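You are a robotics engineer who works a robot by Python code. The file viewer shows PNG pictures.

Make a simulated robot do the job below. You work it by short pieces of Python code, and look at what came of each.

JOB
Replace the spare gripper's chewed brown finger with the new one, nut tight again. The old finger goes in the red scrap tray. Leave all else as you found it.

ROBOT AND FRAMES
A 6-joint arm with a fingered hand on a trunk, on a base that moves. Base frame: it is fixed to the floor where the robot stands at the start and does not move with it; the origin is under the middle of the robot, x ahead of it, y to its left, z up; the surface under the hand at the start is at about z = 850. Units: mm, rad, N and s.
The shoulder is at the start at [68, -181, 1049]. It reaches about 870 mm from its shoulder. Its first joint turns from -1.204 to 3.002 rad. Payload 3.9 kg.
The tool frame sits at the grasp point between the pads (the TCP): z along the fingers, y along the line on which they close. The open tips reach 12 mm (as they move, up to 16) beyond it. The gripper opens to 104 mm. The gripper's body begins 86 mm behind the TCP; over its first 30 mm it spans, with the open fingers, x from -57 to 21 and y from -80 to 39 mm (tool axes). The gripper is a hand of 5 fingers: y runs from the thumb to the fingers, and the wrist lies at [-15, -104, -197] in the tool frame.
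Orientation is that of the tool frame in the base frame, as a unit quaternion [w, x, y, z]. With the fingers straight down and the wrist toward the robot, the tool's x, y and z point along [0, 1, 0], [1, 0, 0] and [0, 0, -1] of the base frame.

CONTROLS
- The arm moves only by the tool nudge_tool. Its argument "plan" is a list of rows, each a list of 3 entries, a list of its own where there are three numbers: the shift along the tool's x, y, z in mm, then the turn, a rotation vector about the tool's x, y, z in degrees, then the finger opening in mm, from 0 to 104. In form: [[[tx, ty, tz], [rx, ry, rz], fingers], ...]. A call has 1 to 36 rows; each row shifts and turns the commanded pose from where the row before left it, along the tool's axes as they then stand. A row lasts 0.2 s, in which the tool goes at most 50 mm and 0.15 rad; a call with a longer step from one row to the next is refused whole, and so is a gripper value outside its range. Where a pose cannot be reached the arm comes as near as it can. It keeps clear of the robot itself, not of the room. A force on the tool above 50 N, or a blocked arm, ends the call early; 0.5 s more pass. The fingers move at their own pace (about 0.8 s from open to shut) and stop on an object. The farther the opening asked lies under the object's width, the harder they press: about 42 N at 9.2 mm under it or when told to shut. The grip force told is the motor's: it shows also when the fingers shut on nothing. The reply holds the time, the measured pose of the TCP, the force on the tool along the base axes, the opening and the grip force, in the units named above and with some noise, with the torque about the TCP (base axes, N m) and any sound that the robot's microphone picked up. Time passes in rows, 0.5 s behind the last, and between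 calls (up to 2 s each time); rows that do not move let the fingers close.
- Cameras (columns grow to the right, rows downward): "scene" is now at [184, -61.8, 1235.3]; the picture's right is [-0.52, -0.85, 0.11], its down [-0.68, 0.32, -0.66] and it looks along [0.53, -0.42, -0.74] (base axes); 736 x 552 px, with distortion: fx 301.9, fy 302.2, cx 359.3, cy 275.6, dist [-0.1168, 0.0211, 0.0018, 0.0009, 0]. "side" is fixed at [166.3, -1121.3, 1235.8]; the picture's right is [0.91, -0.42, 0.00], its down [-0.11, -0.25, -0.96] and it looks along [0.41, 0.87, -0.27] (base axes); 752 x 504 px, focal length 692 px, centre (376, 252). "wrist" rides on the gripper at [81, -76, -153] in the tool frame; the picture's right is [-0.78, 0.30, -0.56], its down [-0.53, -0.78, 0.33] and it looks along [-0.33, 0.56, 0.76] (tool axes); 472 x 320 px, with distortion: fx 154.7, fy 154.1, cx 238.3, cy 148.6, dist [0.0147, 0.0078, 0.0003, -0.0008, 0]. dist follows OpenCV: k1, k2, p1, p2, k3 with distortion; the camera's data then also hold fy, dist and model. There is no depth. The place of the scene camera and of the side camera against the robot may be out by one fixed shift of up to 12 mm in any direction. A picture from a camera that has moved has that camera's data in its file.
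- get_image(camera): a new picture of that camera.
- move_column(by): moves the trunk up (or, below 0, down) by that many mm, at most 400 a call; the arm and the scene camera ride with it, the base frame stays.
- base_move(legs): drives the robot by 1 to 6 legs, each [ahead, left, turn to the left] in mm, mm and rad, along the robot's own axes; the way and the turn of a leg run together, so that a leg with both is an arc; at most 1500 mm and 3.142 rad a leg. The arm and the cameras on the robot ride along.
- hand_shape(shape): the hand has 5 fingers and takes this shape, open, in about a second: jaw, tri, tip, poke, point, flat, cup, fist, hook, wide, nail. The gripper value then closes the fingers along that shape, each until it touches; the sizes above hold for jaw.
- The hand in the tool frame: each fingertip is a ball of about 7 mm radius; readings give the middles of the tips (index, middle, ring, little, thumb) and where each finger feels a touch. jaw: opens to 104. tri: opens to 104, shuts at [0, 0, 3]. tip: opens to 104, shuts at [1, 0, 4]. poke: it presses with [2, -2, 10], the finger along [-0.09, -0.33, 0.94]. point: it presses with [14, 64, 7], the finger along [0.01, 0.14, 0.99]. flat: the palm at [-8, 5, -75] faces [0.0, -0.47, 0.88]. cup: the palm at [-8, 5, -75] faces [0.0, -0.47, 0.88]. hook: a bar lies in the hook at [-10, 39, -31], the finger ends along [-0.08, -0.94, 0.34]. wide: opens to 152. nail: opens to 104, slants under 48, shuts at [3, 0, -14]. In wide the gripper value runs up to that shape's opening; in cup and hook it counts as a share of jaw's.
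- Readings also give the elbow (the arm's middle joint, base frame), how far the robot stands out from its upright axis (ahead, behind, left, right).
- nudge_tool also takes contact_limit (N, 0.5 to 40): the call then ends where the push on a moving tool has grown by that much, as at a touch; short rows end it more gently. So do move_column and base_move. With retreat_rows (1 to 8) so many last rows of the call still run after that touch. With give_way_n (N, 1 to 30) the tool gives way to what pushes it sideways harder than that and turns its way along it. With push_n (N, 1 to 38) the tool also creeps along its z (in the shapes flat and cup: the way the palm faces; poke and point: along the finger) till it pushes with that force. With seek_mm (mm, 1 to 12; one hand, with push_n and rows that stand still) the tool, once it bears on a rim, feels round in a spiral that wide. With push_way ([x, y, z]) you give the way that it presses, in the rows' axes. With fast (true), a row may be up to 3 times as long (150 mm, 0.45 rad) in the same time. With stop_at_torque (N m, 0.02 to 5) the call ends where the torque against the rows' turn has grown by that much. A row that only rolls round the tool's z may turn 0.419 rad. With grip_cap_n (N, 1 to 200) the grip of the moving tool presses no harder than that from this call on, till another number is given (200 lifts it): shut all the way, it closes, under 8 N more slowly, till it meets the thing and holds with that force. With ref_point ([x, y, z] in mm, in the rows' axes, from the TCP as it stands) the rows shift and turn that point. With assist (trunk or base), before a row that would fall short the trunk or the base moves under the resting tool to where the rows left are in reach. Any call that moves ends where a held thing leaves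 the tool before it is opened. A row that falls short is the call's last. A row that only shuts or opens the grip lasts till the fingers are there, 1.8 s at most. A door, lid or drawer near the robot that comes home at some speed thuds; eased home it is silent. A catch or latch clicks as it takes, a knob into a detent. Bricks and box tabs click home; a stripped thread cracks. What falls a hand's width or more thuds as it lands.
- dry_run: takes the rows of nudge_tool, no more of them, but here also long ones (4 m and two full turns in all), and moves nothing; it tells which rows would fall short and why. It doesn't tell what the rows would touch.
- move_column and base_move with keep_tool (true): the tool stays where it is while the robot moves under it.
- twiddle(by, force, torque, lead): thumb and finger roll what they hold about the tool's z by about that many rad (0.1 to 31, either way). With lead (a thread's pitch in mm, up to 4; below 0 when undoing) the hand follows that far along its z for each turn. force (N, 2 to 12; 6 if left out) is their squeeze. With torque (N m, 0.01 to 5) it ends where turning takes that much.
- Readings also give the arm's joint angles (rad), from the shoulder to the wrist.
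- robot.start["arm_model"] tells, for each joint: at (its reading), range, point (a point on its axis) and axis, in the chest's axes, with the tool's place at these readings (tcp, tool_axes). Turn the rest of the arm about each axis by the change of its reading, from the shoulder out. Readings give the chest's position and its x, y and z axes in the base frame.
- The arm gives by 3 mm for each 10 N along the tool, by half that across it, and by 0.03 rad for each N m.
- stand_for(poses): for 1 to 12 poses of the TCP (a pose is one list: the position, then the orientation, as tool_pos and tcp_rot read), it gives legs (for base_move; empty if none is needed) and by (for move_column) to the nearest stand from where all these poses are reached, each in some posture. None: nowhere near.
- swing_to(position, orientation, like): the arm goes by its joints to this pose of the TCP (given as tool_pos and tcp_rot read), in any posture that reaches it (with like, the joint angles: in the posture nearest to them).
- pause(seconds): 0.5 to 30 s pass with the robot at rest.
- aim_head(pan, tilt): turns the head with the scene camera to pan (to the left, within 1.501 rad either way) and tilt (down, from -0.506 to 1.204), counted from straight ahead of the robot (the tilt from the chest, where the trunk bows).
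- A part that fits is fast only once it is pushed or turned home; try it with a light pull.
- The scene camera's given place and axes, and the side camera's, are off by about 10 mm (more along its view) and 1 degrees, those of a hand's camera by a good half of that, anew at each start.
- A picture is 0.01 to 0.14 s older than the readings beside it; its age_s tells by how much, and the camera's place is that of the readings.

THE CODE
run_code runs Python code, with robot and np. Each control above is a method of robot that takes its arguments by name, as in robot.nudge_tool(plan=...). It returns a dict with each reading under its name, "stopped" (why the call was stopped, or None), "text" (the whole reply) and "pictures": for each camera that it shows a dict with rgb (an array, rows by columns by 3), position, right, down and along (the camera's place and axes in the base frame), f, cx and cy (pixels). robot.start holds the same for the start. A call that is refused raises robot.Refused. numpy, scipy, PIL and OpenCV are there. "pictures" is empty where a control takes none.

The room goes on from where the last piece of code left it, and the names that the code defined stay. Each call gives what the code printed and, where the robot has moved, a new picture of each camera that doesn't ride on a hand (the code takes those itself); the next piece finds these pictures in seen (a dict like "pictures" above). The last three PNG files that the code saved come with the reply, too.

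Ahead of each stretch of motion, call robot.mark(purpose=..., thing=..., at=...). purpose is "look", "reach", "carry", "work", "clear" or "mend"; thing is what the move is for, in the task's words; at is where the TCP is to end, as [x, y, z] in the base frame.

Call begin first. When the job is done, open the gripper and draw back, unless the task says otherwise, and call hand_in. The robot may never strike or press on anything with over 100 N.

Request:
begin()

```text
The code runs in /workdir/runs/start0.
time: 0.0
tool_pos: [296.2, -414.6, 1173.2]
tcp_rot: [0.0, 0.707, 0.707, -0.001]
ft_force: [0.2, -0.1, 0.7]
ft_torque: [-0.02, 0.01, -0.02]
width: 103.8
grip_force: 0.1
shape: jaw
fingertips: [[5.9, 57.9, 2.9], [-11.0, 58.4, 4.0], [-28.6, 58.8, 0.2], [-42.7, 57.2, -18.6], [0.6, -59.0, 1.6]]
joint angles: [1.178, 2.035, 0.0, 2.079, 2.117, -1.632, 0.449]
elbow: [-37.6, -478.4, 1157.8]
trunk travel left (down, up): [-166.0, 291.0]
robot x, y, heading: [-2.7, 3.3, -0.005]
stands out: [372.0, 284.0, 284.0, 560.0]
chest position: [28.1, -3.0, 1056.5]
chest axes: [[0.9756, 0.0008, -0.2196], [0.0, 1.0, 0.0038], [0.2196, -0.0037, 0.9756]]
head pan, tilt: [-0.557, 0.653]
at 0 s; pictures: scene, side
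```

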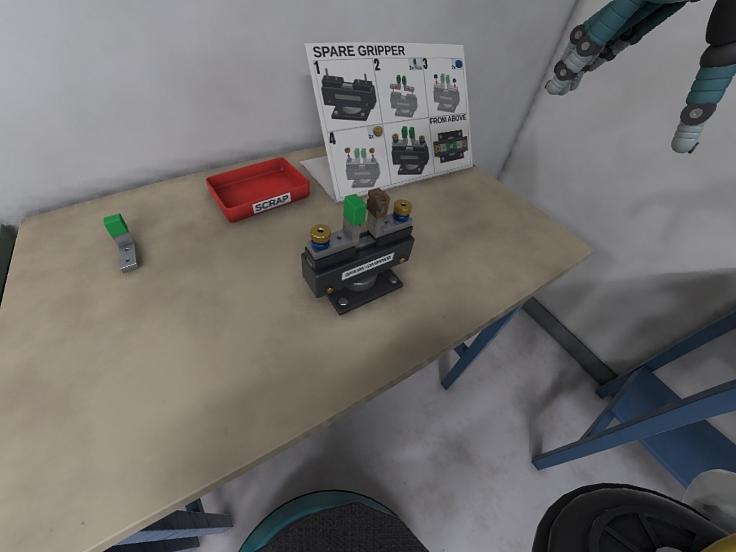

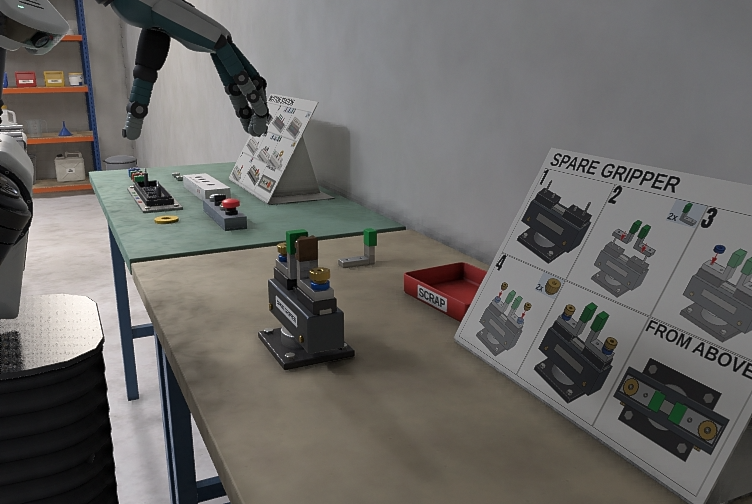

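```python
import numpy as np, cv2
from PIL import Image
print(robot.start.keys())
for k,v in robot.start['pictures'].items():
    print(k,{a:b for a,b in v.items() if a!='rgb'})
print(robot.start['arm_model'])
def crop(img,box,s,name):
    im=Image.fromarray(img).crop(box); im=im.resize((im.width*s,im.height*s),Image.LANCZOS); im.save(name)
P=robot.start['pictures']
crop(P['scene']['rgb'],(290,30,490,330),4,'a.png')
crop(P['side']['rgb'],(240,210,400,380),6,'b.png')
crop(P['side']['rgb'],(450,140,752,504),3,'c.png')
```

```text
dict_keys(['stopped', 'text', 'time', 'tool_pos', 'tcp_rot', 'ft_force', 'ft_torque', 'width', 'grip_force', 'shape', 'fingertips', 'joint angles', 'elbow', 'trunk travel left (down, up)', 'robot x, y, heading', 'stands out', 'chest position', 'chest axes', 'head pan, tilt', 'pictures', 'arm_model'])
scene {'position': array([ 184. ,  -61.8, 1235.3]), 'right': array([-0.515 , -0.8497,  0.1127]), 'down': array([-0.6776,  0.323 , -0.6608]), 'along': array([ 0.5251, -0.4167, -0.7421]), 'f': 301.9, 'cx': 359.3, 'cy': 275.6, 'fy': 302.2, 'dist': array([-0.1168,  0.0211,  0.0018,  0.0009,  0.    ]), 'model': 'radial', 'age_s': 0.034}
wrist {'position': array([ 219.6, -334.1, 1324.5]), 'right': array([ 0.2964, -0.7771,  0.5552]), 'down': array([-0.7763, -0.5346, -0.334 ]), 'along': array([ 0.5564, -0.332 , -0.7618]), 'f': 154.7, 'cx': 238.3, 'cy': 148.6, 'fy': 154.1, 'dist': array([ 0.0147,  0.0078,  0.0003, -0.0008,  0.    ]), 'model': 'radial', 'age_s': 0.031}
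side {'position': array([  166.3, -1121.3,  1235.8]), 'right': array([ 0.906 , -0.4234,  0.    ]), 'down': array([-0.1147, -0.2454, -0.9626]), 'along': array([ 0.4076,  0.8721, -0.2709]), 'f': 692.4, 'cx': 376.0, 'cy': 252.0, 'age_s': 0.077}
{'at': [1.1774, 2.03453, 0.0, 2.07904, 2.11726, -1.63118, 0.44942], 'range': [[-1.15192, 2.96706], [-0.40143, 2.56563], [0.0, 0.0], [0.03491, 2.51327], [-2.86234, 2.86234], [-2.00713, 2.00713], [-3.00197, 3.00197]], 'point': [[39.1, -107.6, 1.4], [39.0, -177.3, 1.6], [-2.1, -266.0, 18.9], [-86.5, -472.9, 87.0], [-39.8, -453.7, 175.0], [87.9, -419.1, 344.6], [129.9, -419.4, 309.1]], 'axis': [[-0.0008, -1.0, 0.0037], [-0.3829, -0.0031, -0.9238], [0.0, 0.0, 0.0], [-0.8259, 0.4493, 0.3407], [0.5359, 0.4375, 0.722], [0.2793, -0.899, 0.3374], [0.7629, -0.0056, -0.6465]], 'slides': [False, False, False, False, False, False, False], 'tcp': [233.2, -405.4, 175.1], 'tool_axes': [[0.0017, 1.0, -0.0066], [0.9755, -0.0002, 0.2202], [0.2202, -0.0068, -0.9754]]}
at 0 s; pictures: a.png, b.png, c.png
```

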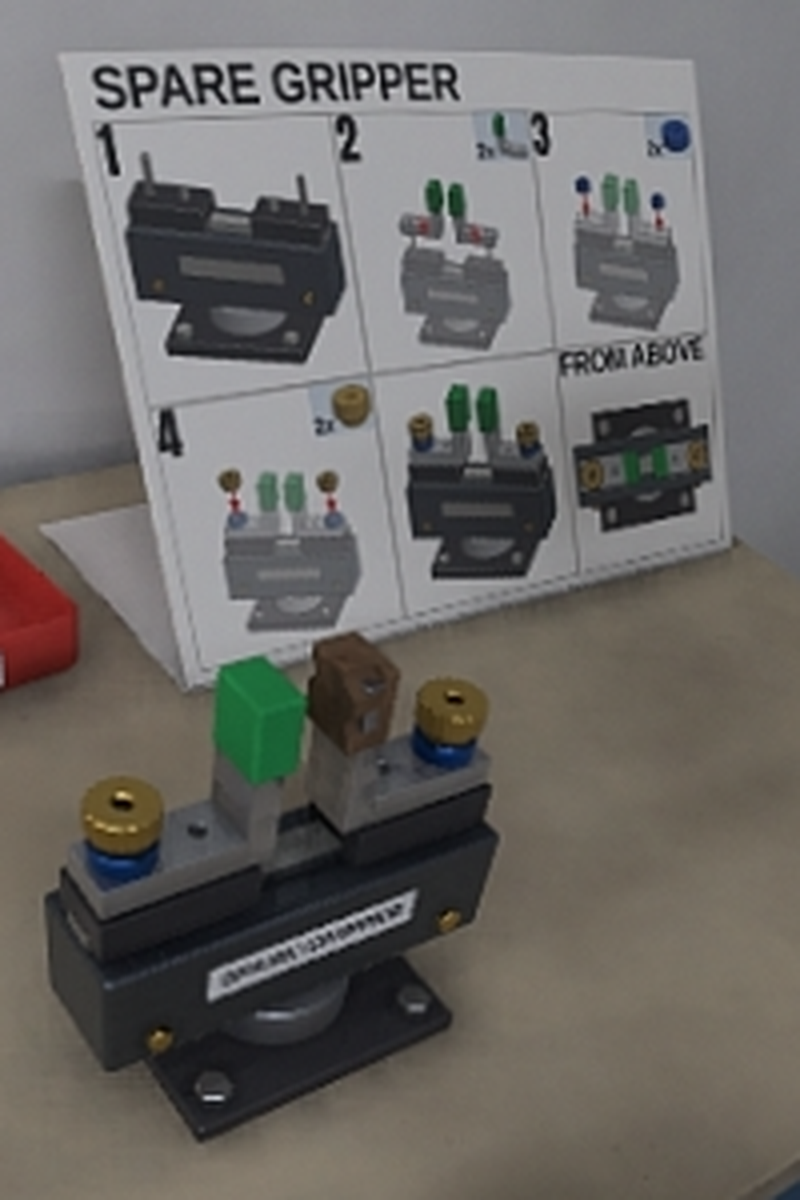

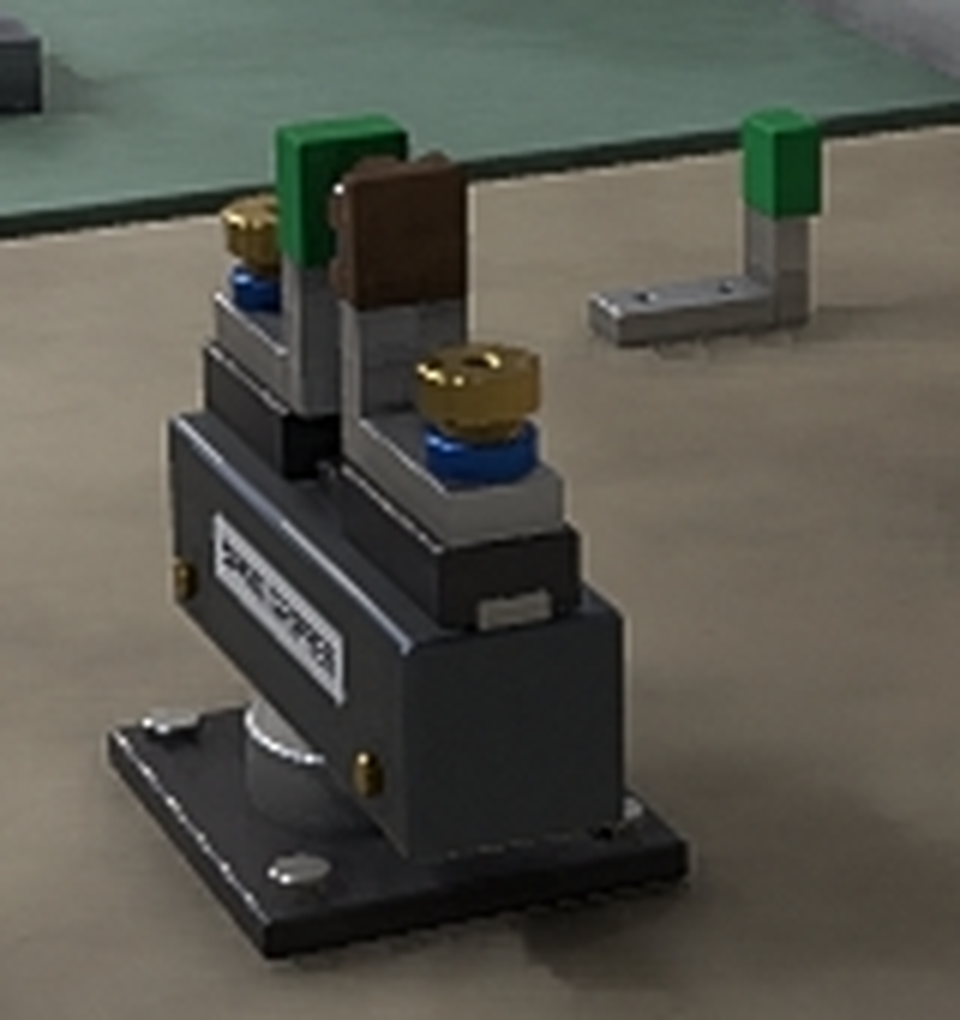

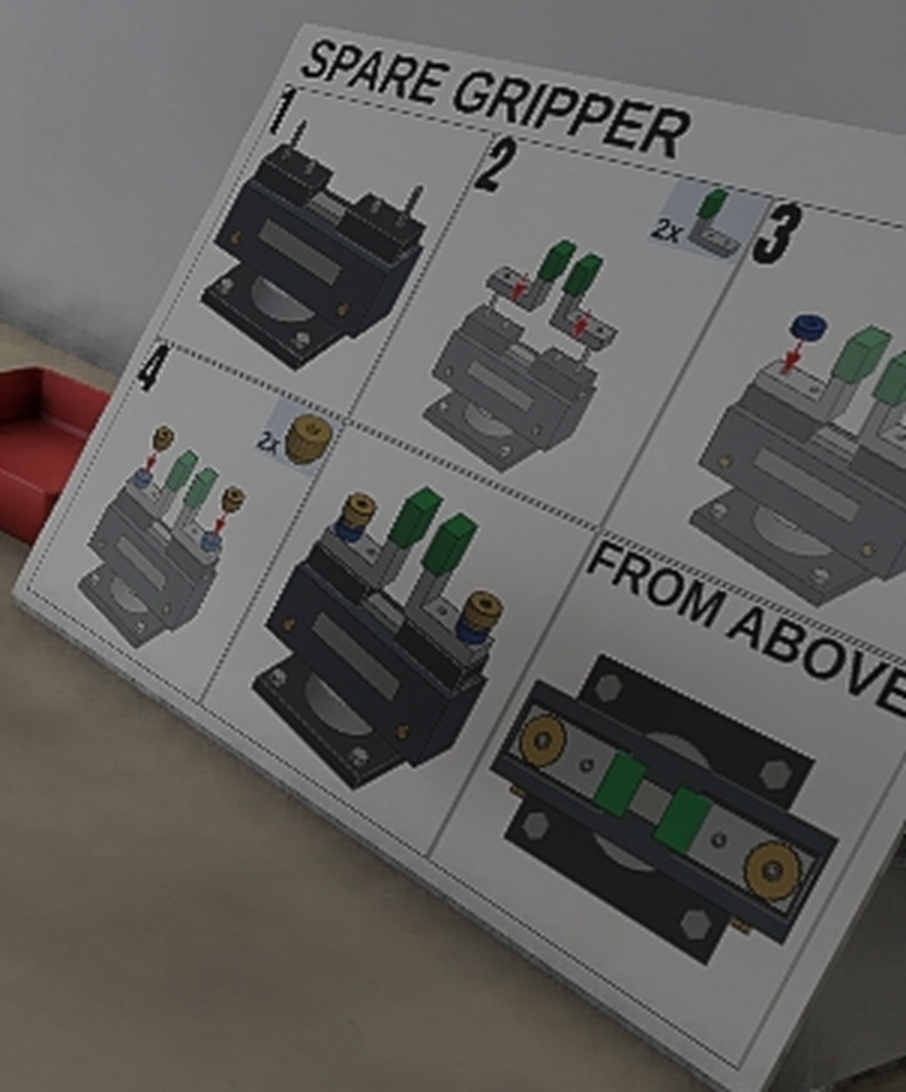

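```python
from scipy.spatial.transform import Rotation as Rot
def grab(cam,n=6):
    ims=[];
    for i in range(n):
        r=robot.get_image(camera=cam); p=r['pictures'][cam]; ims.append(p['rgb'].astype(float))
    p=dict(p); p['rgb']=np.clip(np.mean(ims,0)+.5,0,255).astype(np.uint8); p['r']={k:v for k,v in r.items() if k!='pictures'}
    return p
def camR(c):
    R=np.array([c['right'],c['down'],c['along']],float); U,S,V=np.linalg.svd(R); return U@V
def K(c): return np.array([[c['f'],0,c['cx']],[0,c.get('fy',c['f']),c['cy']],[0,0,1.]])
def D(c): return np.array(c.get('dist',np.zeros(5)),float)
def ray(c,uv):
    p=cv2.undistortPointsIter(np.array([[uv]],float),K(c),D(c),None,None,(3,100,1e-10))[0,0]
    d=camR(c).T@np.array([p[0],p[1],1]); return np.array(c['position'],float),d/np.linalg.norm(d)
def proj(c,X):
    X=np.atleast_2d(np.array(X,float)); Y=(X-c['position'])@camR(c).T
    return cv2.projectPoints(Y,np.zeros(3),np.zeros(3),K(c),D(c))[0][:,0]
def onz(c,uv,z):
    o,d=ray(c,uv); return o+d*(z-o[2])/d[2]
def tri(*obs):
    A=np.zeros((3,3));b=np.zeros(3);rs=[]
    for c,uv in obs:
        o,d=ray(c,uv);M=np.eye(3)-np.outer(d,d);A+=M;b+=M@o;rs.append((o,M))
    X=np.linalg.solve(A,b); return X,[round(float(np.linalg.norm(M@(X-o))),1) for o,M in rs]
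def zoom(c,box,s,name,gain=1.0,pts=None,grid=10):
    img=c['rgb'] if isinstance(c,dict) else c
    x0,y0,x1,y1=box
    im=cv2.resize(np.clip(img[y0:y1,x0:x1].astype(float)*gain,0,255).astype(np.uint8),None,fx=s,fy=s,interpolation=cv2.INTER_CUBIC)
    im=np.ascontiguousarray(im)
    for x in range((x0+grid-1)//grid*grid,x1,grid):
        X=int((x-x0+.5)*s); cv2.line(im,(X,0),(X,8),(255,255,0),1); cv2.putText(im,str(x),(X-12,20),0,.38,(255,255,0),1)
    for y in range((y0+grid-1)//grid*grid,y1,grid):
        Y=int((y-y0+.5)*s); cv2.line(im,(0,Y),(8,Y),(255,255,0),1); cv2.putText(im,str(y),(10,Y+4),0,.38,(255,255,0),1)
    if pts is not None:
        for u,v in pts: cv2.circle(im,(int((u-x0+.5)*s),int((v-y0+.5)*s)),2,(255,0,255),-1)
    Image.fromarray(im).save(name)
np.set_printoptions(precision=2,suppress=True,linewidth=150)
S0=grab('scene',10); D0=grab('side',10); W0=grab('wrist',6)
print(S0['position'],S0['along'],S0['r']['time'])
zoom(S0,(295,180,425,320),8,'a.png',1.3); zoom(D0,(250,220,390,380),7,'b.png',1.5); zoom(W0,(0,0,472,320),2,'c.png',1,grid=50)
```

```text
Traceback (most recent call last):
  File "code2", line 40, in <module>
    print(S0['position'],S0['along'],S0['r']['time'])
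                                     ~~~~~~~^^^^^^^^
KeyError: 'time'
at 0 s; pictures: none, as the robot has not moved
```

```python
print(S0['position'],S0['along'],S0['r'])
zoom(S0,(295,180,425,320),8,'a.png',1.3); zoom(D0,(250,220,390,380),7,'b.png',1.5); zoom(W0,(0,0,472,320),2,'c.png',1,grid=50)
```

```text
[ 184.   -61.8 1235.3] [ 0.53 -0.42 -0.74] {'stopped': None, 'text': 'taken', 'taken': ''}
at 0 s; pictures: a.png, b.png, c.png
```

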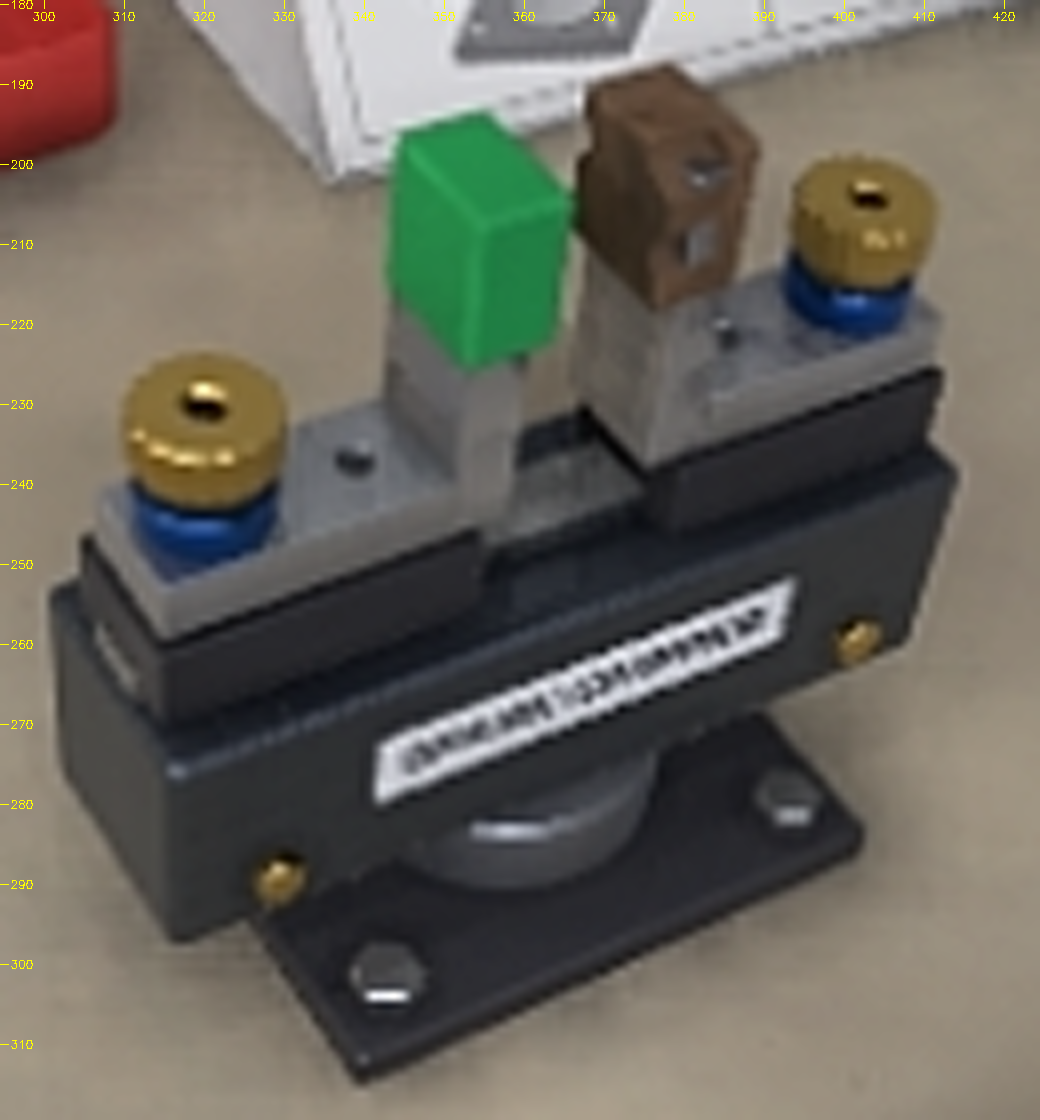

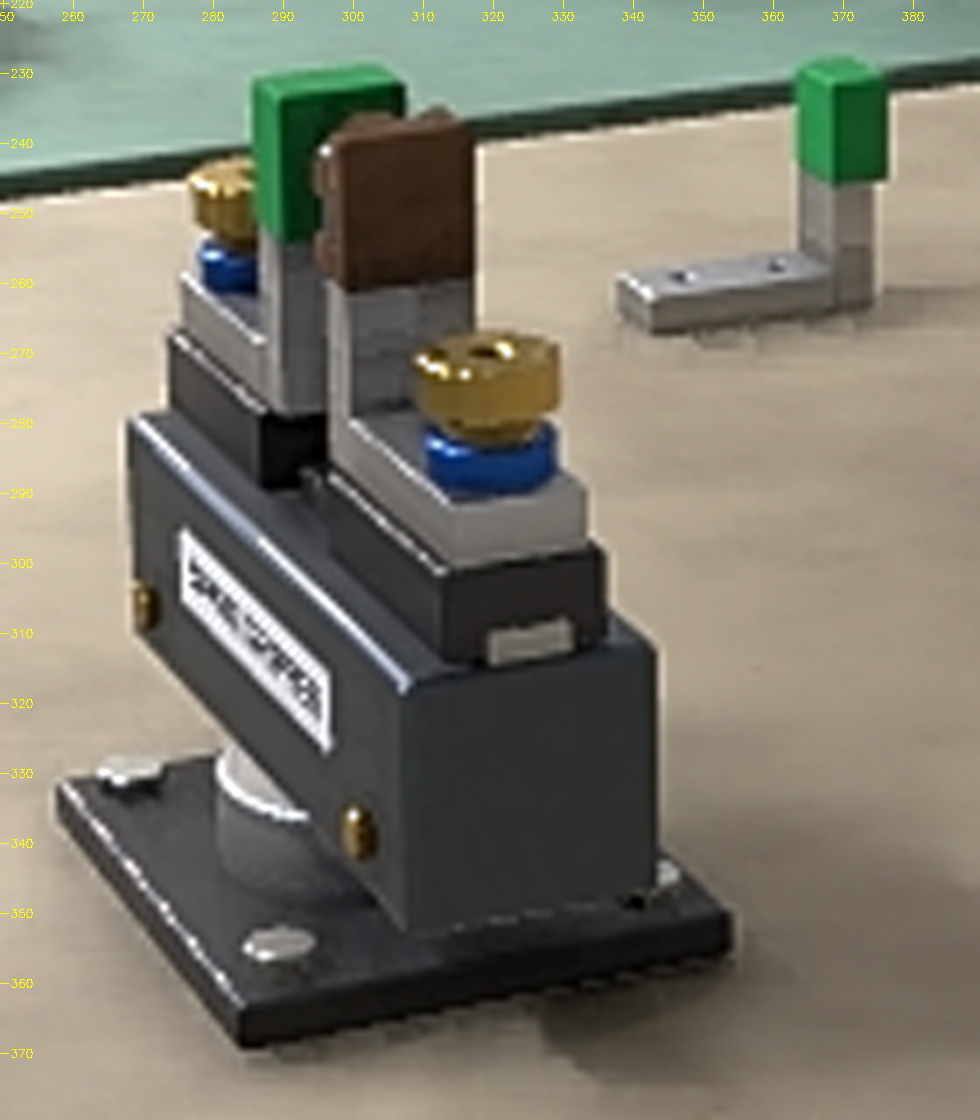

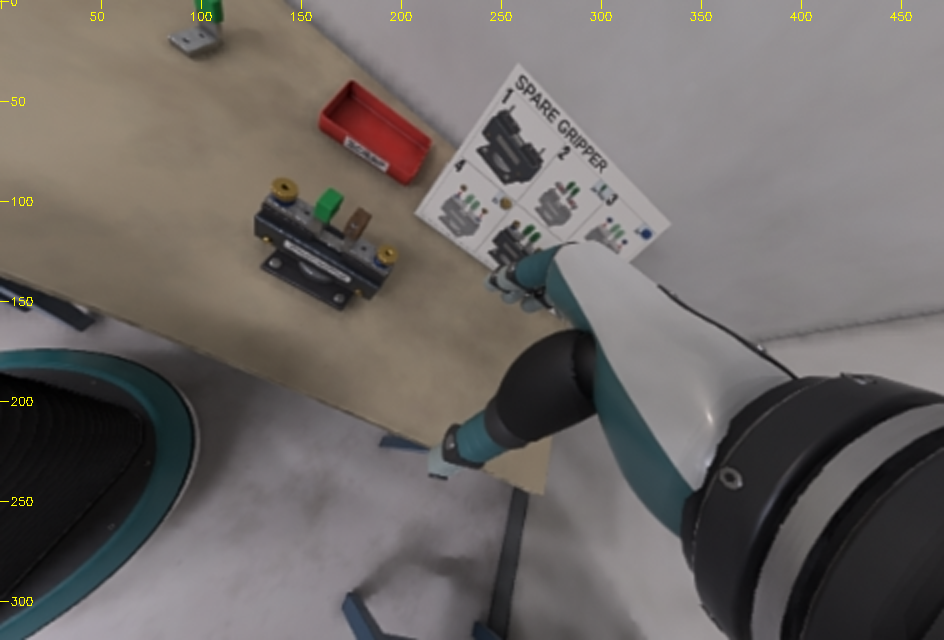

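```python
zoom(S0,(90,205,160,280),12,'a.png',1.3); zoom(W0,(115,80,210,165),10,'b.png',1.3); zoom(W0,(75,0,225,100),7,'c.png',1.3)
for n,o in dict(nutR=[(S0,(403,204)),(D0,(319,269.8))], nutL=[(S0,(320,229.5)),(D0,(285.5,244))],
 boltFL=[(S0,(343,301)),(D0,(268,329.5))],boltFR=[(S0,(393,278.5)),(D0,(289.5,354))],
 plFR=[(S0,(402.5,283)),(D0,(284,364))],plFL=[(S0,(339.5,311.5)),(D0,(258,332))],
 portL=[(S0,(329.5,289.5)),(D0,(270,306.5))],portR=[(S0,(401.7,259.5)),(D0,(300.5,338.5))],
 ).items(): print(n,*tri(*o))
```

```text
nutR [ 455.26 -337.47  980.36] [2.5, 2.5]
nutL [ 454.64 -200.07  979.27] [1.0, 1.0]
boltFL [ 415.81 -221.87  861.35] [0.9, 0.9]
boltFR [ 416.94 -318.86  863.28] [0.1, 0.1]
plFR [ 405.15 -332.1   857.09] [0.3, 0.3]
plFL [ 404.4  -209.94  855.21] [0.7, 0.7]
portL [ 425.94 -202.65  888.38] [0.6, 0.6]
portR [ 426.88 -337.5   890.79] [0.7, 0.7]
at 0 s; pictures: a.png, b.png, c.png
```

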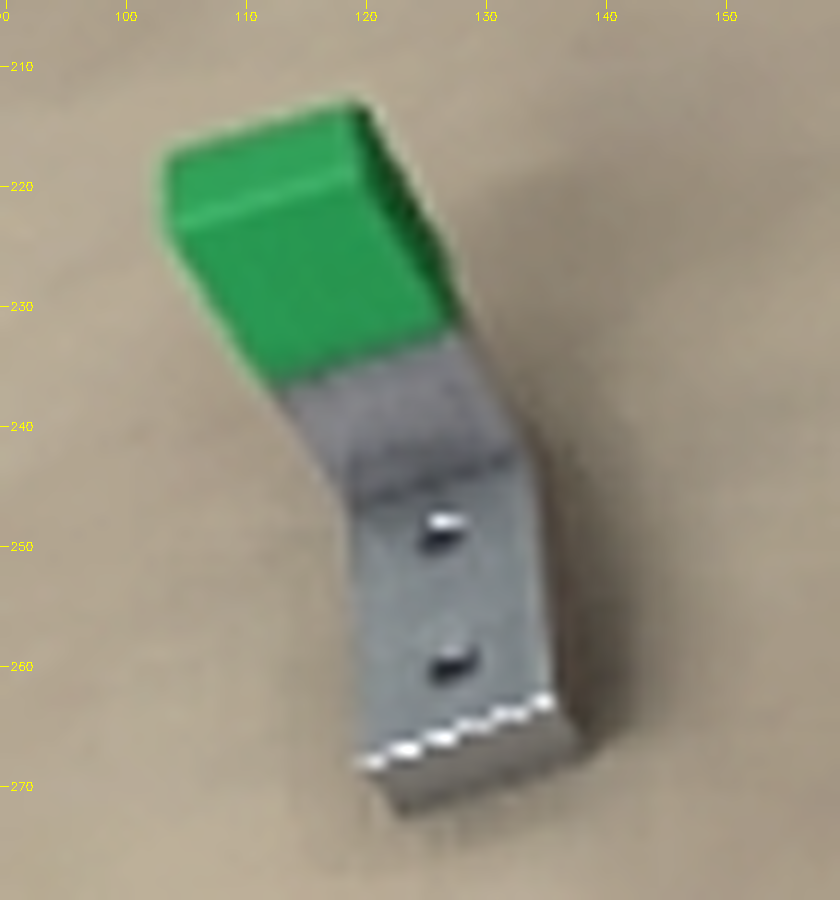

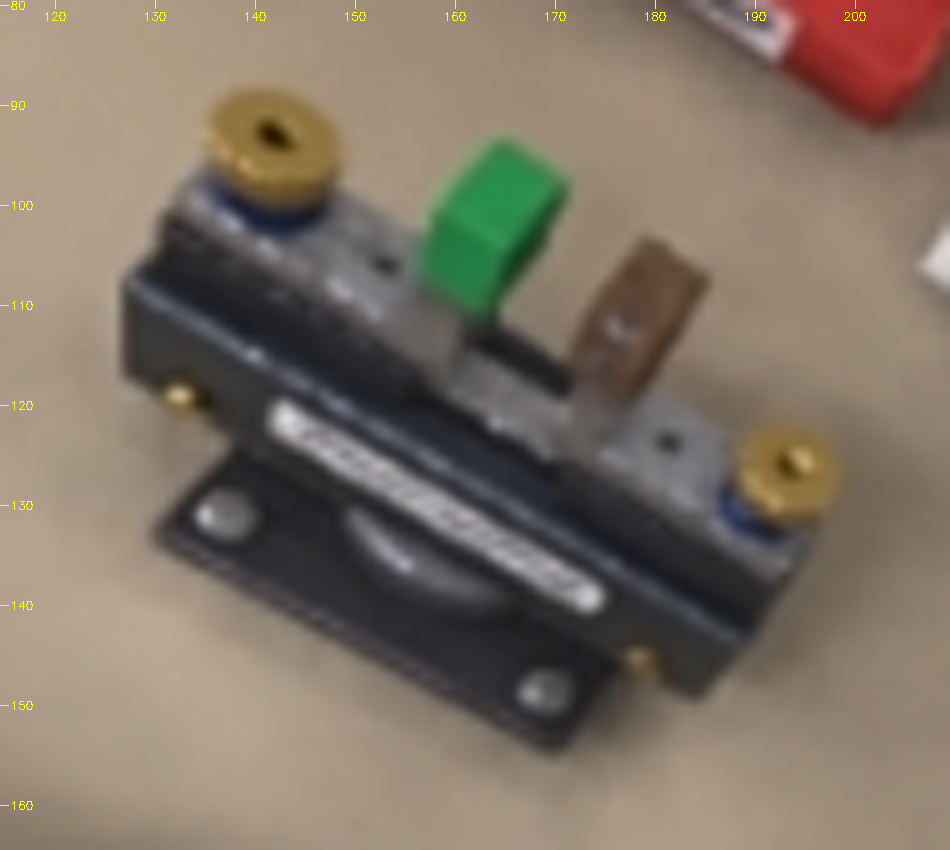

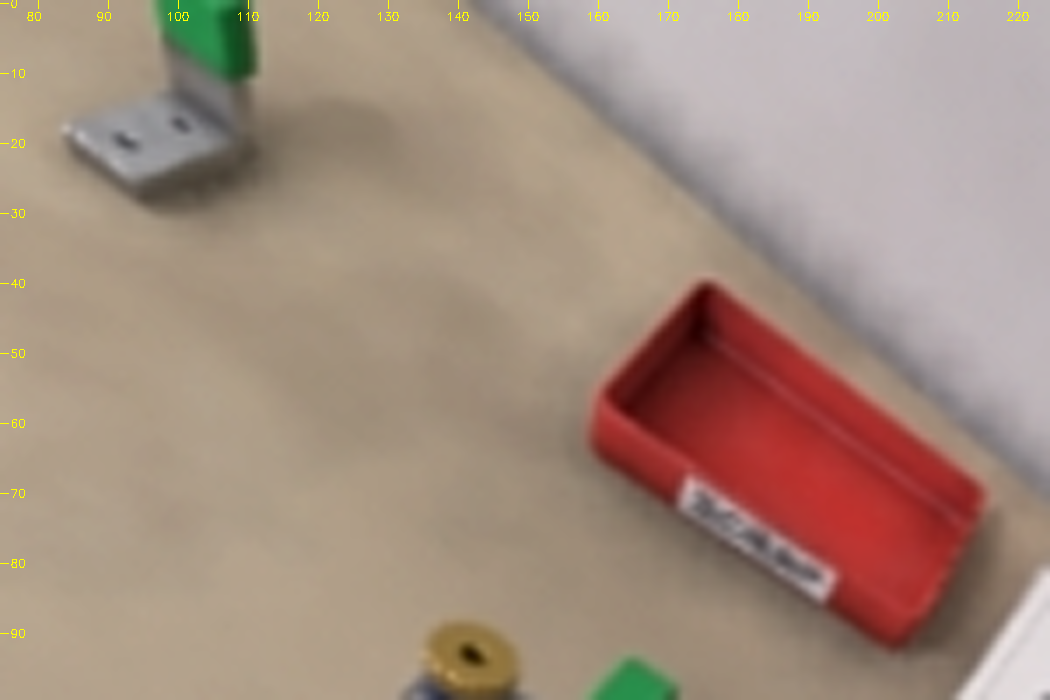

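```python
obs0=dict(
nutR=[('S',(403,204)),('D',(319,269.8)),('W',(194,125.8))],
nutL=[('S',(320,229.5)),('W',(141.8,92.8))],
boltFL=[('S',(343,300.5)),('D',(268,329.5)),('W',(137,130.7))],
boltFR=[('S',(393,278.5)),('D',(289.5,354)),('W',(169.2,148.5))],
portL=[('S',(329.5,289.5)),('D',(270,306.5)),('W',(132.5,119))],
portR=[('S',(401.7,259.5)),('D',(300.5,338.5)),('W',(178.5,145.5))],
pinL=[('S',(338.8,237.2)),('W',(153,106))],
pinR=[('S',(385.3,221)),('W',(181.5,123.7))],
nh1=[('S',(127.3,259.7)),('D',(346.8,258.8)),('W',(92.5,19.8))],
nh2=[('S',(126.3,248.7)),('D',(360.5,257.5)),('W',(100.3,17.2))],
bodyFLtop=[('S',(316.5,275.7)),('D',(268.5,279.3)),('W',(127.5,107.8))],
bodyFRtop=[('S',(414,238.7)),('D',(307.5,317.5)),('W',(189.2,143))],
gtopFL=[('S',(355.2,206.3)),('D',(286,231.5)),('W',(158.3,101))],
gtopBR=[('S',(355.2,193.3)),('D',(307.5,231)),('W',(171.3,98))],
)
C=dict(S=S0,D=D0,W=W0)
for n,o in obs0.items():
    X,r=tri(*[(C[a],b) for a,b in o]); print(n,X,r, tri(*[(C[a],b) for a,b in o if a!='W'])[0] if len(o)==3 else '')
zoom(S0,(530,0,736,170),5,'a.png',1.3,pts=None); zoom(D0,(110,70,290,150),6,'b.png',1.5)
def Rq(q): return Rot.from_quat([q[1],q[2],q[3],q[0]]).as_matrix()
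r=robot.start; tips=np.array(r['fingertips'])@Rq(r['tcp_rot']).T+r['tool_pos']
zoom(S0,(530,0,736,170),5,'a.png',1.3,pts=proj(S0,tips)); zoom(D0,(110,70,290,150),6,'b.png',1.5,pts=proj(D0,tips)); zoom(W0,(200,110,300,250),7,'c.png',1.5,pts=proj(W0,tips))
```

```text
nutR [ 454.37 -342.32  979.7 ] [5.4, 2.5, 4.6] [ 455.26 -337.47  980.36]
nutL [ 462.96 -207.71  965.96] [5.3, 5.3] 
boltFL [ 415.53 -227.64  860.7 ] [5.0, 3.3, 6.3] [ 416.05 -222.13  861.64]
boltFR [ 416.07 -323.31  862.96] [4.1, 2.1, 4.7] [ 416.94 -318.86  863.28]
portL [ 425.83 -207.72  887.32] [4.6, 3.2, 5.8] [ 425.94 -202.65  888.38]
portR [ 426.2  -340.81  890.53] [3.2, 1.4, 3.4] [ 426.88 -337.5   890.79]
pinL [ 463.   -237.89  942.16] [4.4, 4.4] 
pinR [ 459.81 -316.9   950.01] [4.2, 4.2] 
nh1 [655.05  57.96 856.52] [7.9, 6.6, 11.8] [657.12  66.06 858.54]
nh2 [684.08  57.91 856.05] [7.9, 6.1, 11.9] [686.52  66.06 858.08]
bodyFLtop [ 430.34 -190.49  921.51] [6.3, 4.4, 8.2] [ 430.86 -183.64  923.38]
bodyFRtop [ 431.03 -359.8   925.78] [3.0, 2.1, 2.9] [ 431.01 -356.4   925.8 ]
gtopFL [ 441.61 -249.76 1007.63] [7.5, 2.6, 8.0] [ 443.28 -243.39 1009.8 ]
gtopBR [ 467.09 -264.55 1008.76] [7.0, 2.8, 7.7] [ 468.5  -258.02 1010.7 ]
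at 0 s; pictures: a.png, b.png, c.png
```

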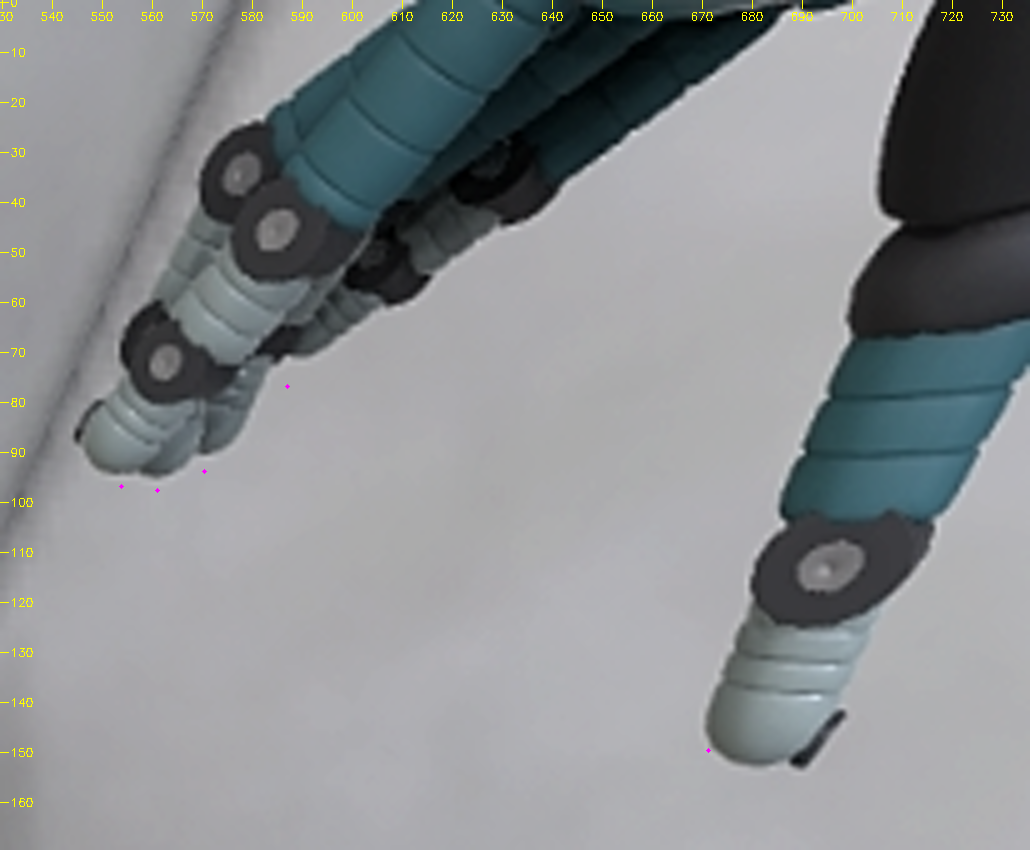

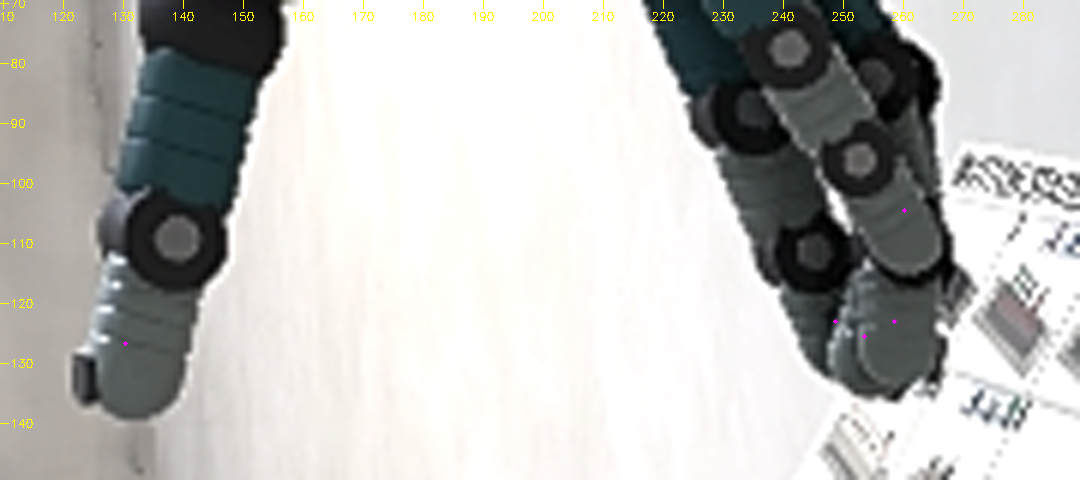

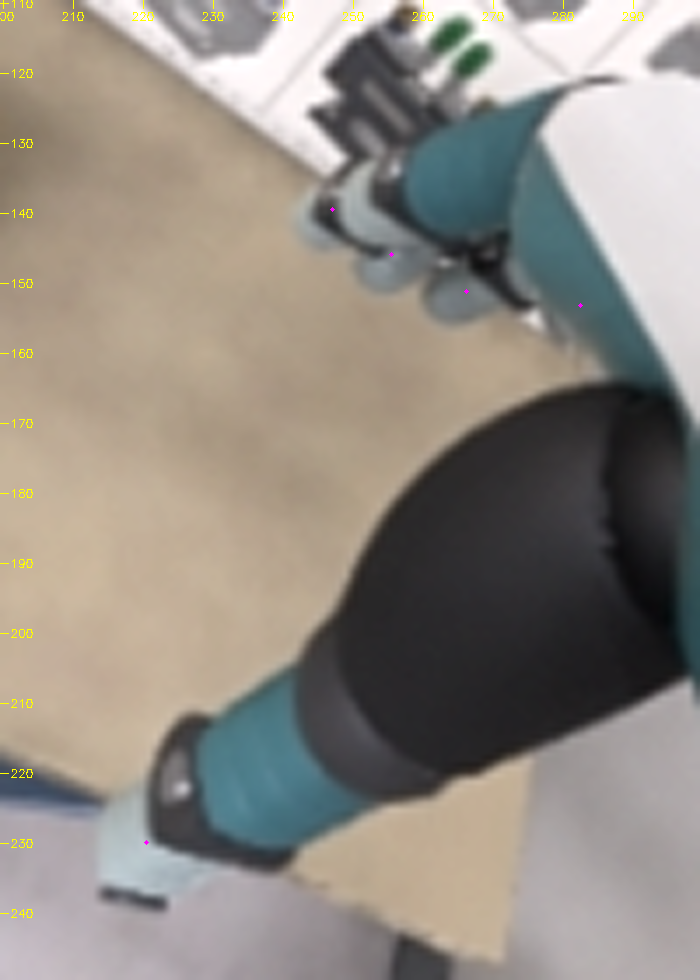

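```python
from scipy.optimize import least_squares
def corr(c,p):
    c2=dict(c); R=camR(c); R2=Rot.from_rotvec(np.radians(p[3:6])).as_matrix()@R
    c2['position']=np.array(c['position'],float)+R.T@p[:3]; c2['right'],c2['down'],c2['along']=R2; return c2
IM={'S0':('S',S0),'D0':('D',D0),'W0':('W',W0)}
OBS=[]  # (point name, image name, uv, sigma)
for n,o in obs0.items():
    for a,b in o: OBS.append((n,a+'0',b,0.6))
KN={}
for i,nm in enumerate(['idx','mid','ring','lit','th']): KN[nm+'0']=tips[i]
OBS+=[('th0','S0',(681,143),1.5),('idx0','S0',(553.5,87),1.2),('mid0','S0',(561.5,87.5),1.5),('th0','D0',(131.8,131.5),1),('lit0','D0',(260.5,109),1),('ring0','D0',(259,127.5),1),
('th0','W0',(219,231),1.5),('idx0','W0',(246,141),1),('mid0','W0',(254.5,147),1),('ring0','W0',(264.7,151),1)]
LEVEL=[('nutR','nutL'),('boltFL','boltFR'),('portL','portR'),('pinL','pinR'),('nh1','nh2'),('bodyFLtop','bodyFRtop'),('gtopFL','gtopBR')]
ZP={'nh1':(860,4)}
OFF={k:np.zeros(6) for k in 'SDW'}
def BA(verbose=True):
    global OFF,PT
    names=sorted({o[0] for o in OBS if o[0] not in KN})
    X0=[tri(*[(corr(IM[o[1]][1],OFF[IM[o[1]][0]]),o[2]) for o in OBS if o[0]==n])[0] for n in names]
    x0=np.r_[np.concatenate([OFF[k] for k in 'SDW']),np.ravel(X0)]
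    def res(x,det=False):
        off={k:x[6*i:6*i+6] for i,k in enumerate('SDW')}; P=dict(zip(names,x[18:].reshape(-1,3))); P.update(KN)
        r=[];dd=[]
        for im,(k,c) in IM.items():
            oo=[o for o in OBS if o[1]==im]
            if not oo: continue
            uv=proj(corr(c,off[k]),[P[o[0]] for o in oo])
            for o,u in zip(oo,uv): r+=list((u-o[2])/o[3]); dd.append((o[0],im,u-o[2]))
        for k,s in zip('SDW',[(9,9,12,.8,.8,.8),(9,9,12,.8,.8,.8),(3,3,5,.45,.45,.45)]): r+=list(off[k]/s)
        for a,b in LEVEL: r.append((P[a][2]-P[b][2])/0.2)
        for a,(z,s) in ZP.items(): r.append((P[a][2]-z)/s)
        return (off,P,dd) if det else np.array(r)
    s=least_squares(res,x0,loss='soft_l1',f_scale=2); OFF,PT,dd=res(s.x,True)
    cov=np.linalg.inv(s.jac.T@s.jac); sd=np.sqrt(np.diag(cov))
    if verbose:
        for i,k in enumerate('SDW'): print(k,OFF[k],sd[6*i:6*i+6])
        for i,n in enumerate(names): print(n,PT[n],sd[18+3*i:21+3*i])
        print('big',[(a,b,np.round(c,1).tolist()) for a,b,c in dd if np.abs(c).max()>1.0])
BA()
cS=corr(S0,OFF['S']);cD=corr(D0,OFF['D']);cW=corr(W0,OFF['W'])
for n,uv in dict(cornerFR=(594,252),front=(100,545),backL=(22,217),backR=(478,166),cardL=(337,202),cardR=(473,168),cardback=(300,161),trayFL=(229,222),trayFR=(309,196)).items(): print(n,onz(cS,uv,850))
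for uv in [(206,178),(281,156),(309,180),(226,209)]: print('trayrim',onz(cS,uv,880))
print(tri((cS,(305,42)),(cD,(551,148))))
print(tri((cS,(206,178)),(cW,(175.5,40))),tri((cS,(281,156)),(cW,(215,70))))
```

```text
S [12.68 -7.22 15.71  0.62  0.41 -0.66] [2.91 2.45 2.32 0.34 0.39 0.29]
D [ 2.37 -9.81 -4.31  0.55  0.2  -0.13] [4.39 2.84 4.95 0.21 0.35 0.3 ]
W [ 2.39 -1.85 -5.18  0.04  0.32 -0.24] [1.39 1.44 2.35 0.3  0.31 0.31]
bodyFLtop [ 425.98 -194.98  928.07] [2.22 2.34 1.72]
bodyFRtop [ 427.39 -360.61  928.09] [1.73 1.92 1.71]
boltFL [ 411.98 -230.96  866.52] [2.21 2.36 2.09]
boltFR [ 413.29 -324.33  866.53] [1.97 2.12 2.09]
gtopBR [ 462.76 -267.47 1012.43] [1.9  1.89 1.32]
gtopFL [ 437.59 -252.71 1012.41] [1.83 1.89 1.32]
nh1 [647.97  46.45 863.45] [5.05 4.97 3.07]
nh2 [676.33  46.06 863.45] [5.31 5.07 3.08]
nutL [ 449.45 -211.26  982.26] [2.28 2.13 1.46]
nutR [ 450.58 -343.26  982.26] [1.67 1.79 1.45]
pinL [ 449.32 -239.33  959.32] [2.43 2.11 2.08]
pinR [ 450.99 -316.39  959.33] [2.27 2.04 2.08]
portL [ 421.51 -212.12  893.47] [2.23 2.37 1.93]
portR [ 423.19 -342.05  893.49] [1.87 2.03 1.93]
big [('th0', 'S0', [0.4, -1.2]), ('bodyFRtop', 'W0', [-0.4, 1.1]), ('gtopFL', 'W0', [0.3, -1.1]), ('th0', 'W0', [0.9, -2.1]), ('ring0', 'W0', [0.1, 1.1])]
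cornerFR [ 281.04 -793.77  850.  ]
front [274.71 118.08 850.  ]
backL [896.01 243.4  850.  ]
backR [ 653.77 -802.25  850.  ]
cardL [ 653.19 -353.01  850.  ]
cardR [ 650.38 -777.37  850.  ]
cardback [ 845.28 -351.8   850.  ]
trayFL [ 683.58 -133.13  850.  ]
trayFR [ 697.26 -308.3   850.  ]
trayrim [ 808.9  -123.27  880.  ]
trayrim [ 833.02 -299.42  880.  ]
trayrim [ 710.94 -315.14  880.  ]
trayrim [ 684.33 -133.94  880.  ]
(array([ 796.82, -348.1 , 1116.13]), [1.9, 1.9])
(array([ 798.68, -122.83,  885.11]), [0.6, 0.6]) (array([ 813.1 , -293.96,  888.45]), [2.3, 2.3])
at 0 s; pictures: none, as the robot has not moved
```

```python
def Rt(yaw,tiltY=0,tiltX=0):
    y=np.array([np.cos(np.radians(yaw)),np.sin(np.radians(yaw)),0]);z=np.array([0,0,-1.]);x=np.cross(y,z)
    return np.array([x,y,z]).T@Rot.from_euler('yx',[tiltY,tiltX],degrees=True).as_matrix()
def qR(R):
    q=Rot.from_matrix(R).as_quat(); return [float(q[3]),float(q[0]),float(q[1]),float(q[2])]
def pose(p,R): return [list(map(float,p)),qR(R)]
def sf(ps):
    try:
        r=robot.stand_for(poses=[pose(*a)[0]+pose(*a)[1] for a in ps]); return r['text']
    except Exception as e: return repr(e)
nut=([451,-343,975],Rt(0)); park=([400,-430,858],Rt(0)); tray=([750,-215,915],Rt(0)); oldf=([451,-297,1000],Rt(0))
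print(sf([nut,park,oldf]))
print('tray',sf([tray]))
for yaw,ty in [(-90,0),(-90,15),(-90,30),(90,0),(0,0)]:
    print(yaw,ty,Rt(yaw,ty)[:,2],sf([([697,46,902],Rt(yaw,ty))]))
    print('   all',sf([nut,park,oldf,tray,([697,46,902],Rt(yaw,ty)),([451,-297,1000],Rt(yaw+90,ty))]))
```

```text
legs: []
by: 200.0
tray legs: [[75.0, -75.0, 0.0]]
by: 0.0
-90 0 [ 0.  0. -1.] legs: [[0.0, 0.0, 1.047]]
by: 0.0
   all legs: None
by: None
-90 15 [ 0.26  0.   -0.97] legs: [[0.0, 0.0, 1.047]]
by: 0.0
   all legs: None
by: None
-90 30 [ 0.5   0.   -0.87] legs: [[0.0, 0.0, 0.524]]
by: 0.0
   all legs: None
by: None
90 0 [ 0.  0. -1.] legs: [[75.0, -75.0, 0.0], [0.0, 0.0, 0.524]]
by: 0.0
   all legs: None
by: None
0 0 [ 0.  0. -1.] legs: [[0.0, 0.0, 0.262]]
by: 0.0
   all legs: None
by: None
at 0 s; pictures: scene, side
```

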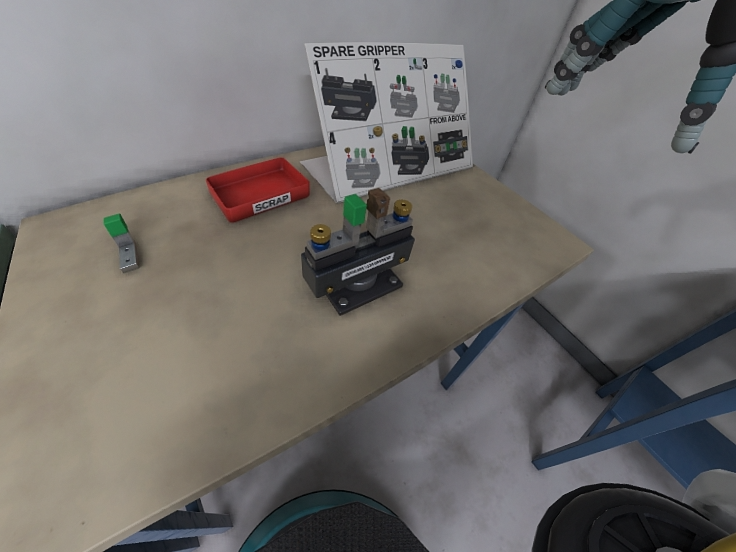

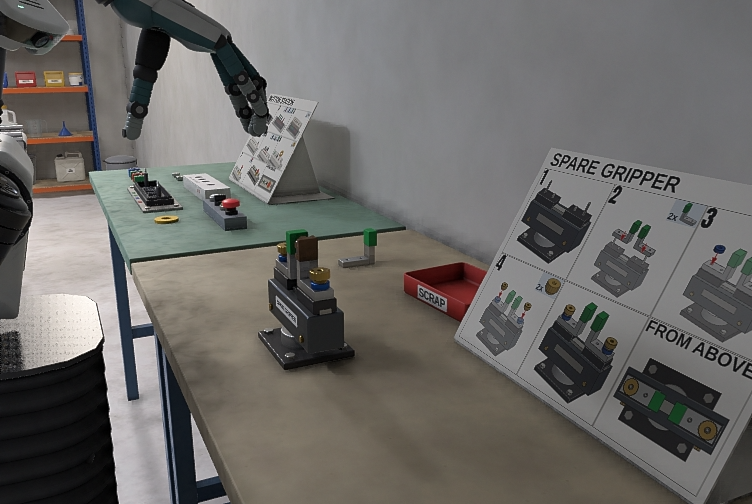

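```python
AM=robot.start['arm_model']; q_at=np.array(AM['at']); RNG=np.array(AM['range']); JP=np.array(AM['point']); JA=np.array(AM['axis'])
TA=np.array(AM['tool_axes']).T; U,_,V=np.linalg.svd(TA); TA=U@V
ACT=[0,1,3,4,5,6]
def fk(q):
    R=np.eye(3);t=np.zeros(3)
    for i in ACT:
        Ri=Rot.from_rotvec(JA[i]/np.linalg.norm(JA[i])*(q[i]-q_at[i])).as_matrix()
        t=t+R@(JP[i]-Ri@JP[i]); R=R@Ri
    return R@np.array(AM['tcp'])+t,R@TA
def chest(r): 
    A=np.array(r['chest axes']).T; U,_,V=np.linalg.svd(A); return np.array(r['chest position']),U@V
def ik(p,R,ch,q0=None):
    cp,cR=ch; pl=cR.T@(np.array(p)-cp); Rl=cR.T@R
    q0=np.array(q_at if q0 is None else q0)
    def f(x):
        q=np.zeros(7);q[ACT]=x; pp,RR=fk(q); return np.r_[pp-pl,200*Rot.from_matrix(RR@Rl.T).as_rotvec()]
    s=least_squares(f,np.clip(q0[ACT],RNG[ACT,0]+1e-3,RNG[ACT,1]-1e-3),bounds=(RNG[ACT,0],RNG[ACT,1]))
    q=np.zeros(7);q[ACT]=s.x; return q,float(np.linalg.norm(s.fun))
ch0=chest(robot.start)
print(ch0[1]@fk(robot.start['joint angles'])[0]+ch0[0]); print(RNG.T)
for nm,p in [('nut',[451,-343,975]),('park',[400,-430,858]),('park2',[480,-450,858]),('tray',[740,-215,915]),('new',[697,46,902])]:
    for yaw in [-90,-45,0,30,60,90,135]:
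        q,e=ik(p,Rt(yaw),ch0); print(nm,yaw,q[ACT],round(e,1))
```

```text
[ 293.76 -409.06 1174.72]
[[-1.15 -0.4   0.    0.03 -2.86 -2.01 -3.  ]
 [ 2.97  2.57  0.    2.51  2.86  2.01  3.  ]]
nut -90 [ 0.13  2.57  2.36  1.7  -1.11  2.44] 47.9
nut -45 [ 0.2   2.43  2.42  1.43 -1.01  1.89] 0.0
nut 0 [ 0.64  1.48  2.37  1.35 -1.48  0.8 ] 0.1
nut 30 [ 0.6   1.64  2.2   1.77 -1.2   0.13] 1.8
nut 60 [ 0.92  1.17  1.99  1.85 -1.77 -0.34] 0.0
nut 90 [ 1.02  1.04  1.84  1.99 -2.01 -0.73] 18.0
nut 135 [ 0.91  1.18  1.94  2.19 -2.01 -1.39] 86.8
park -90 [-0.07  2.05  2.38  1.28 -1.54  2.54] 0.0
park -45 [ 0.29  1.17  2.41  0.64 -1.97  1.36] 29.6
park 0 [ 0.32  1.46  2.2   1.22 -1.46  0.63] 72.0
park 30 [ 0.27  1.65  1.9   1.89 -1.19 -0.27] 64.0
park 60 [ 0.21  1.72  1.76  2.27 -1.25 -0.99] 32.1
park 90 [ 0.43  1.48  1.75  2.16 -1.64 -1.3 ] 0.0
park 135 [ 0.54  1.35  1.84  2.05 -2.01 -1.81] 41.4
park2 -90 [-0.31  2.45  2.07  1.5  -1.13  2.46] 0.0
park2 -45 [ 0.51  0.92  2.14  0.5  -1.9   1.02] 0.0
park2 0 [ 0.27  1.49  2.02  1.24 -1.16  0.5 ] 22.7
park2 30 [ 0.23  1.64  1.84  1.84 -0.98 -0.32] 10.4
park2 60 [ 0.68  1.19  1.64  1.74 -1.64 -0.83] 0.0
park2 90 [ 0.86  1.02  1.5   1.71 -2.01 -1.24] 17.5
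park2 135 [ 0.68  1.17  1.72  1.83 -2.01 -1.86] 84.7
tray -90 [-0.41  2.57  1.92  0.87 -0.36  3.  ] 205.4
tray -45 [-0.49  2.57  1.71  0.23 -0.15  3.  ] 142.6
tray 0 [-0.46  2.57  1.61  0.32  0.15  2.34] 108.8
tray 30 [ 1.46  0.08  0.97  0.37 -1.65 -0.45] 0.0
tray 60 [ 1.8   0.13  0.3   0.59 -1.57 -1.08] 4.7
tray 90 [ 1.8   0.13  0.32  0.65 -1.75 -1.51] 40.8
tray 135 [ 1.81  0.06  0.29  0.49 -2.   -2.21] 85.6
new -90 [-0.27  2.57  2.18  0.89 -0.08  3.  ] 336.2
new -45 [-0.25  2.57  2.15  0.26 -0.18  3.  ] 287.7
new 0 [-0.3   2.57  2.19 -0.41 -0.5   3.  ] 258.9
new 30 [ 1.37 -0.4   1.04  0.02 -1.61 -0.21] 16.3
new 60 [ 1.46 -0.34  0.92  0.32 -1.67 -0.64] 0.0
new 90 [ 1.78 -0.27  0.3   0.61 -1.61 -1.2 ] 9.7
new 135 [ 1.79 -0.29  0.3   0.61 -1.88 -1.85] 61.8
at 0 s; pictures: none, as the robot has not moved
```

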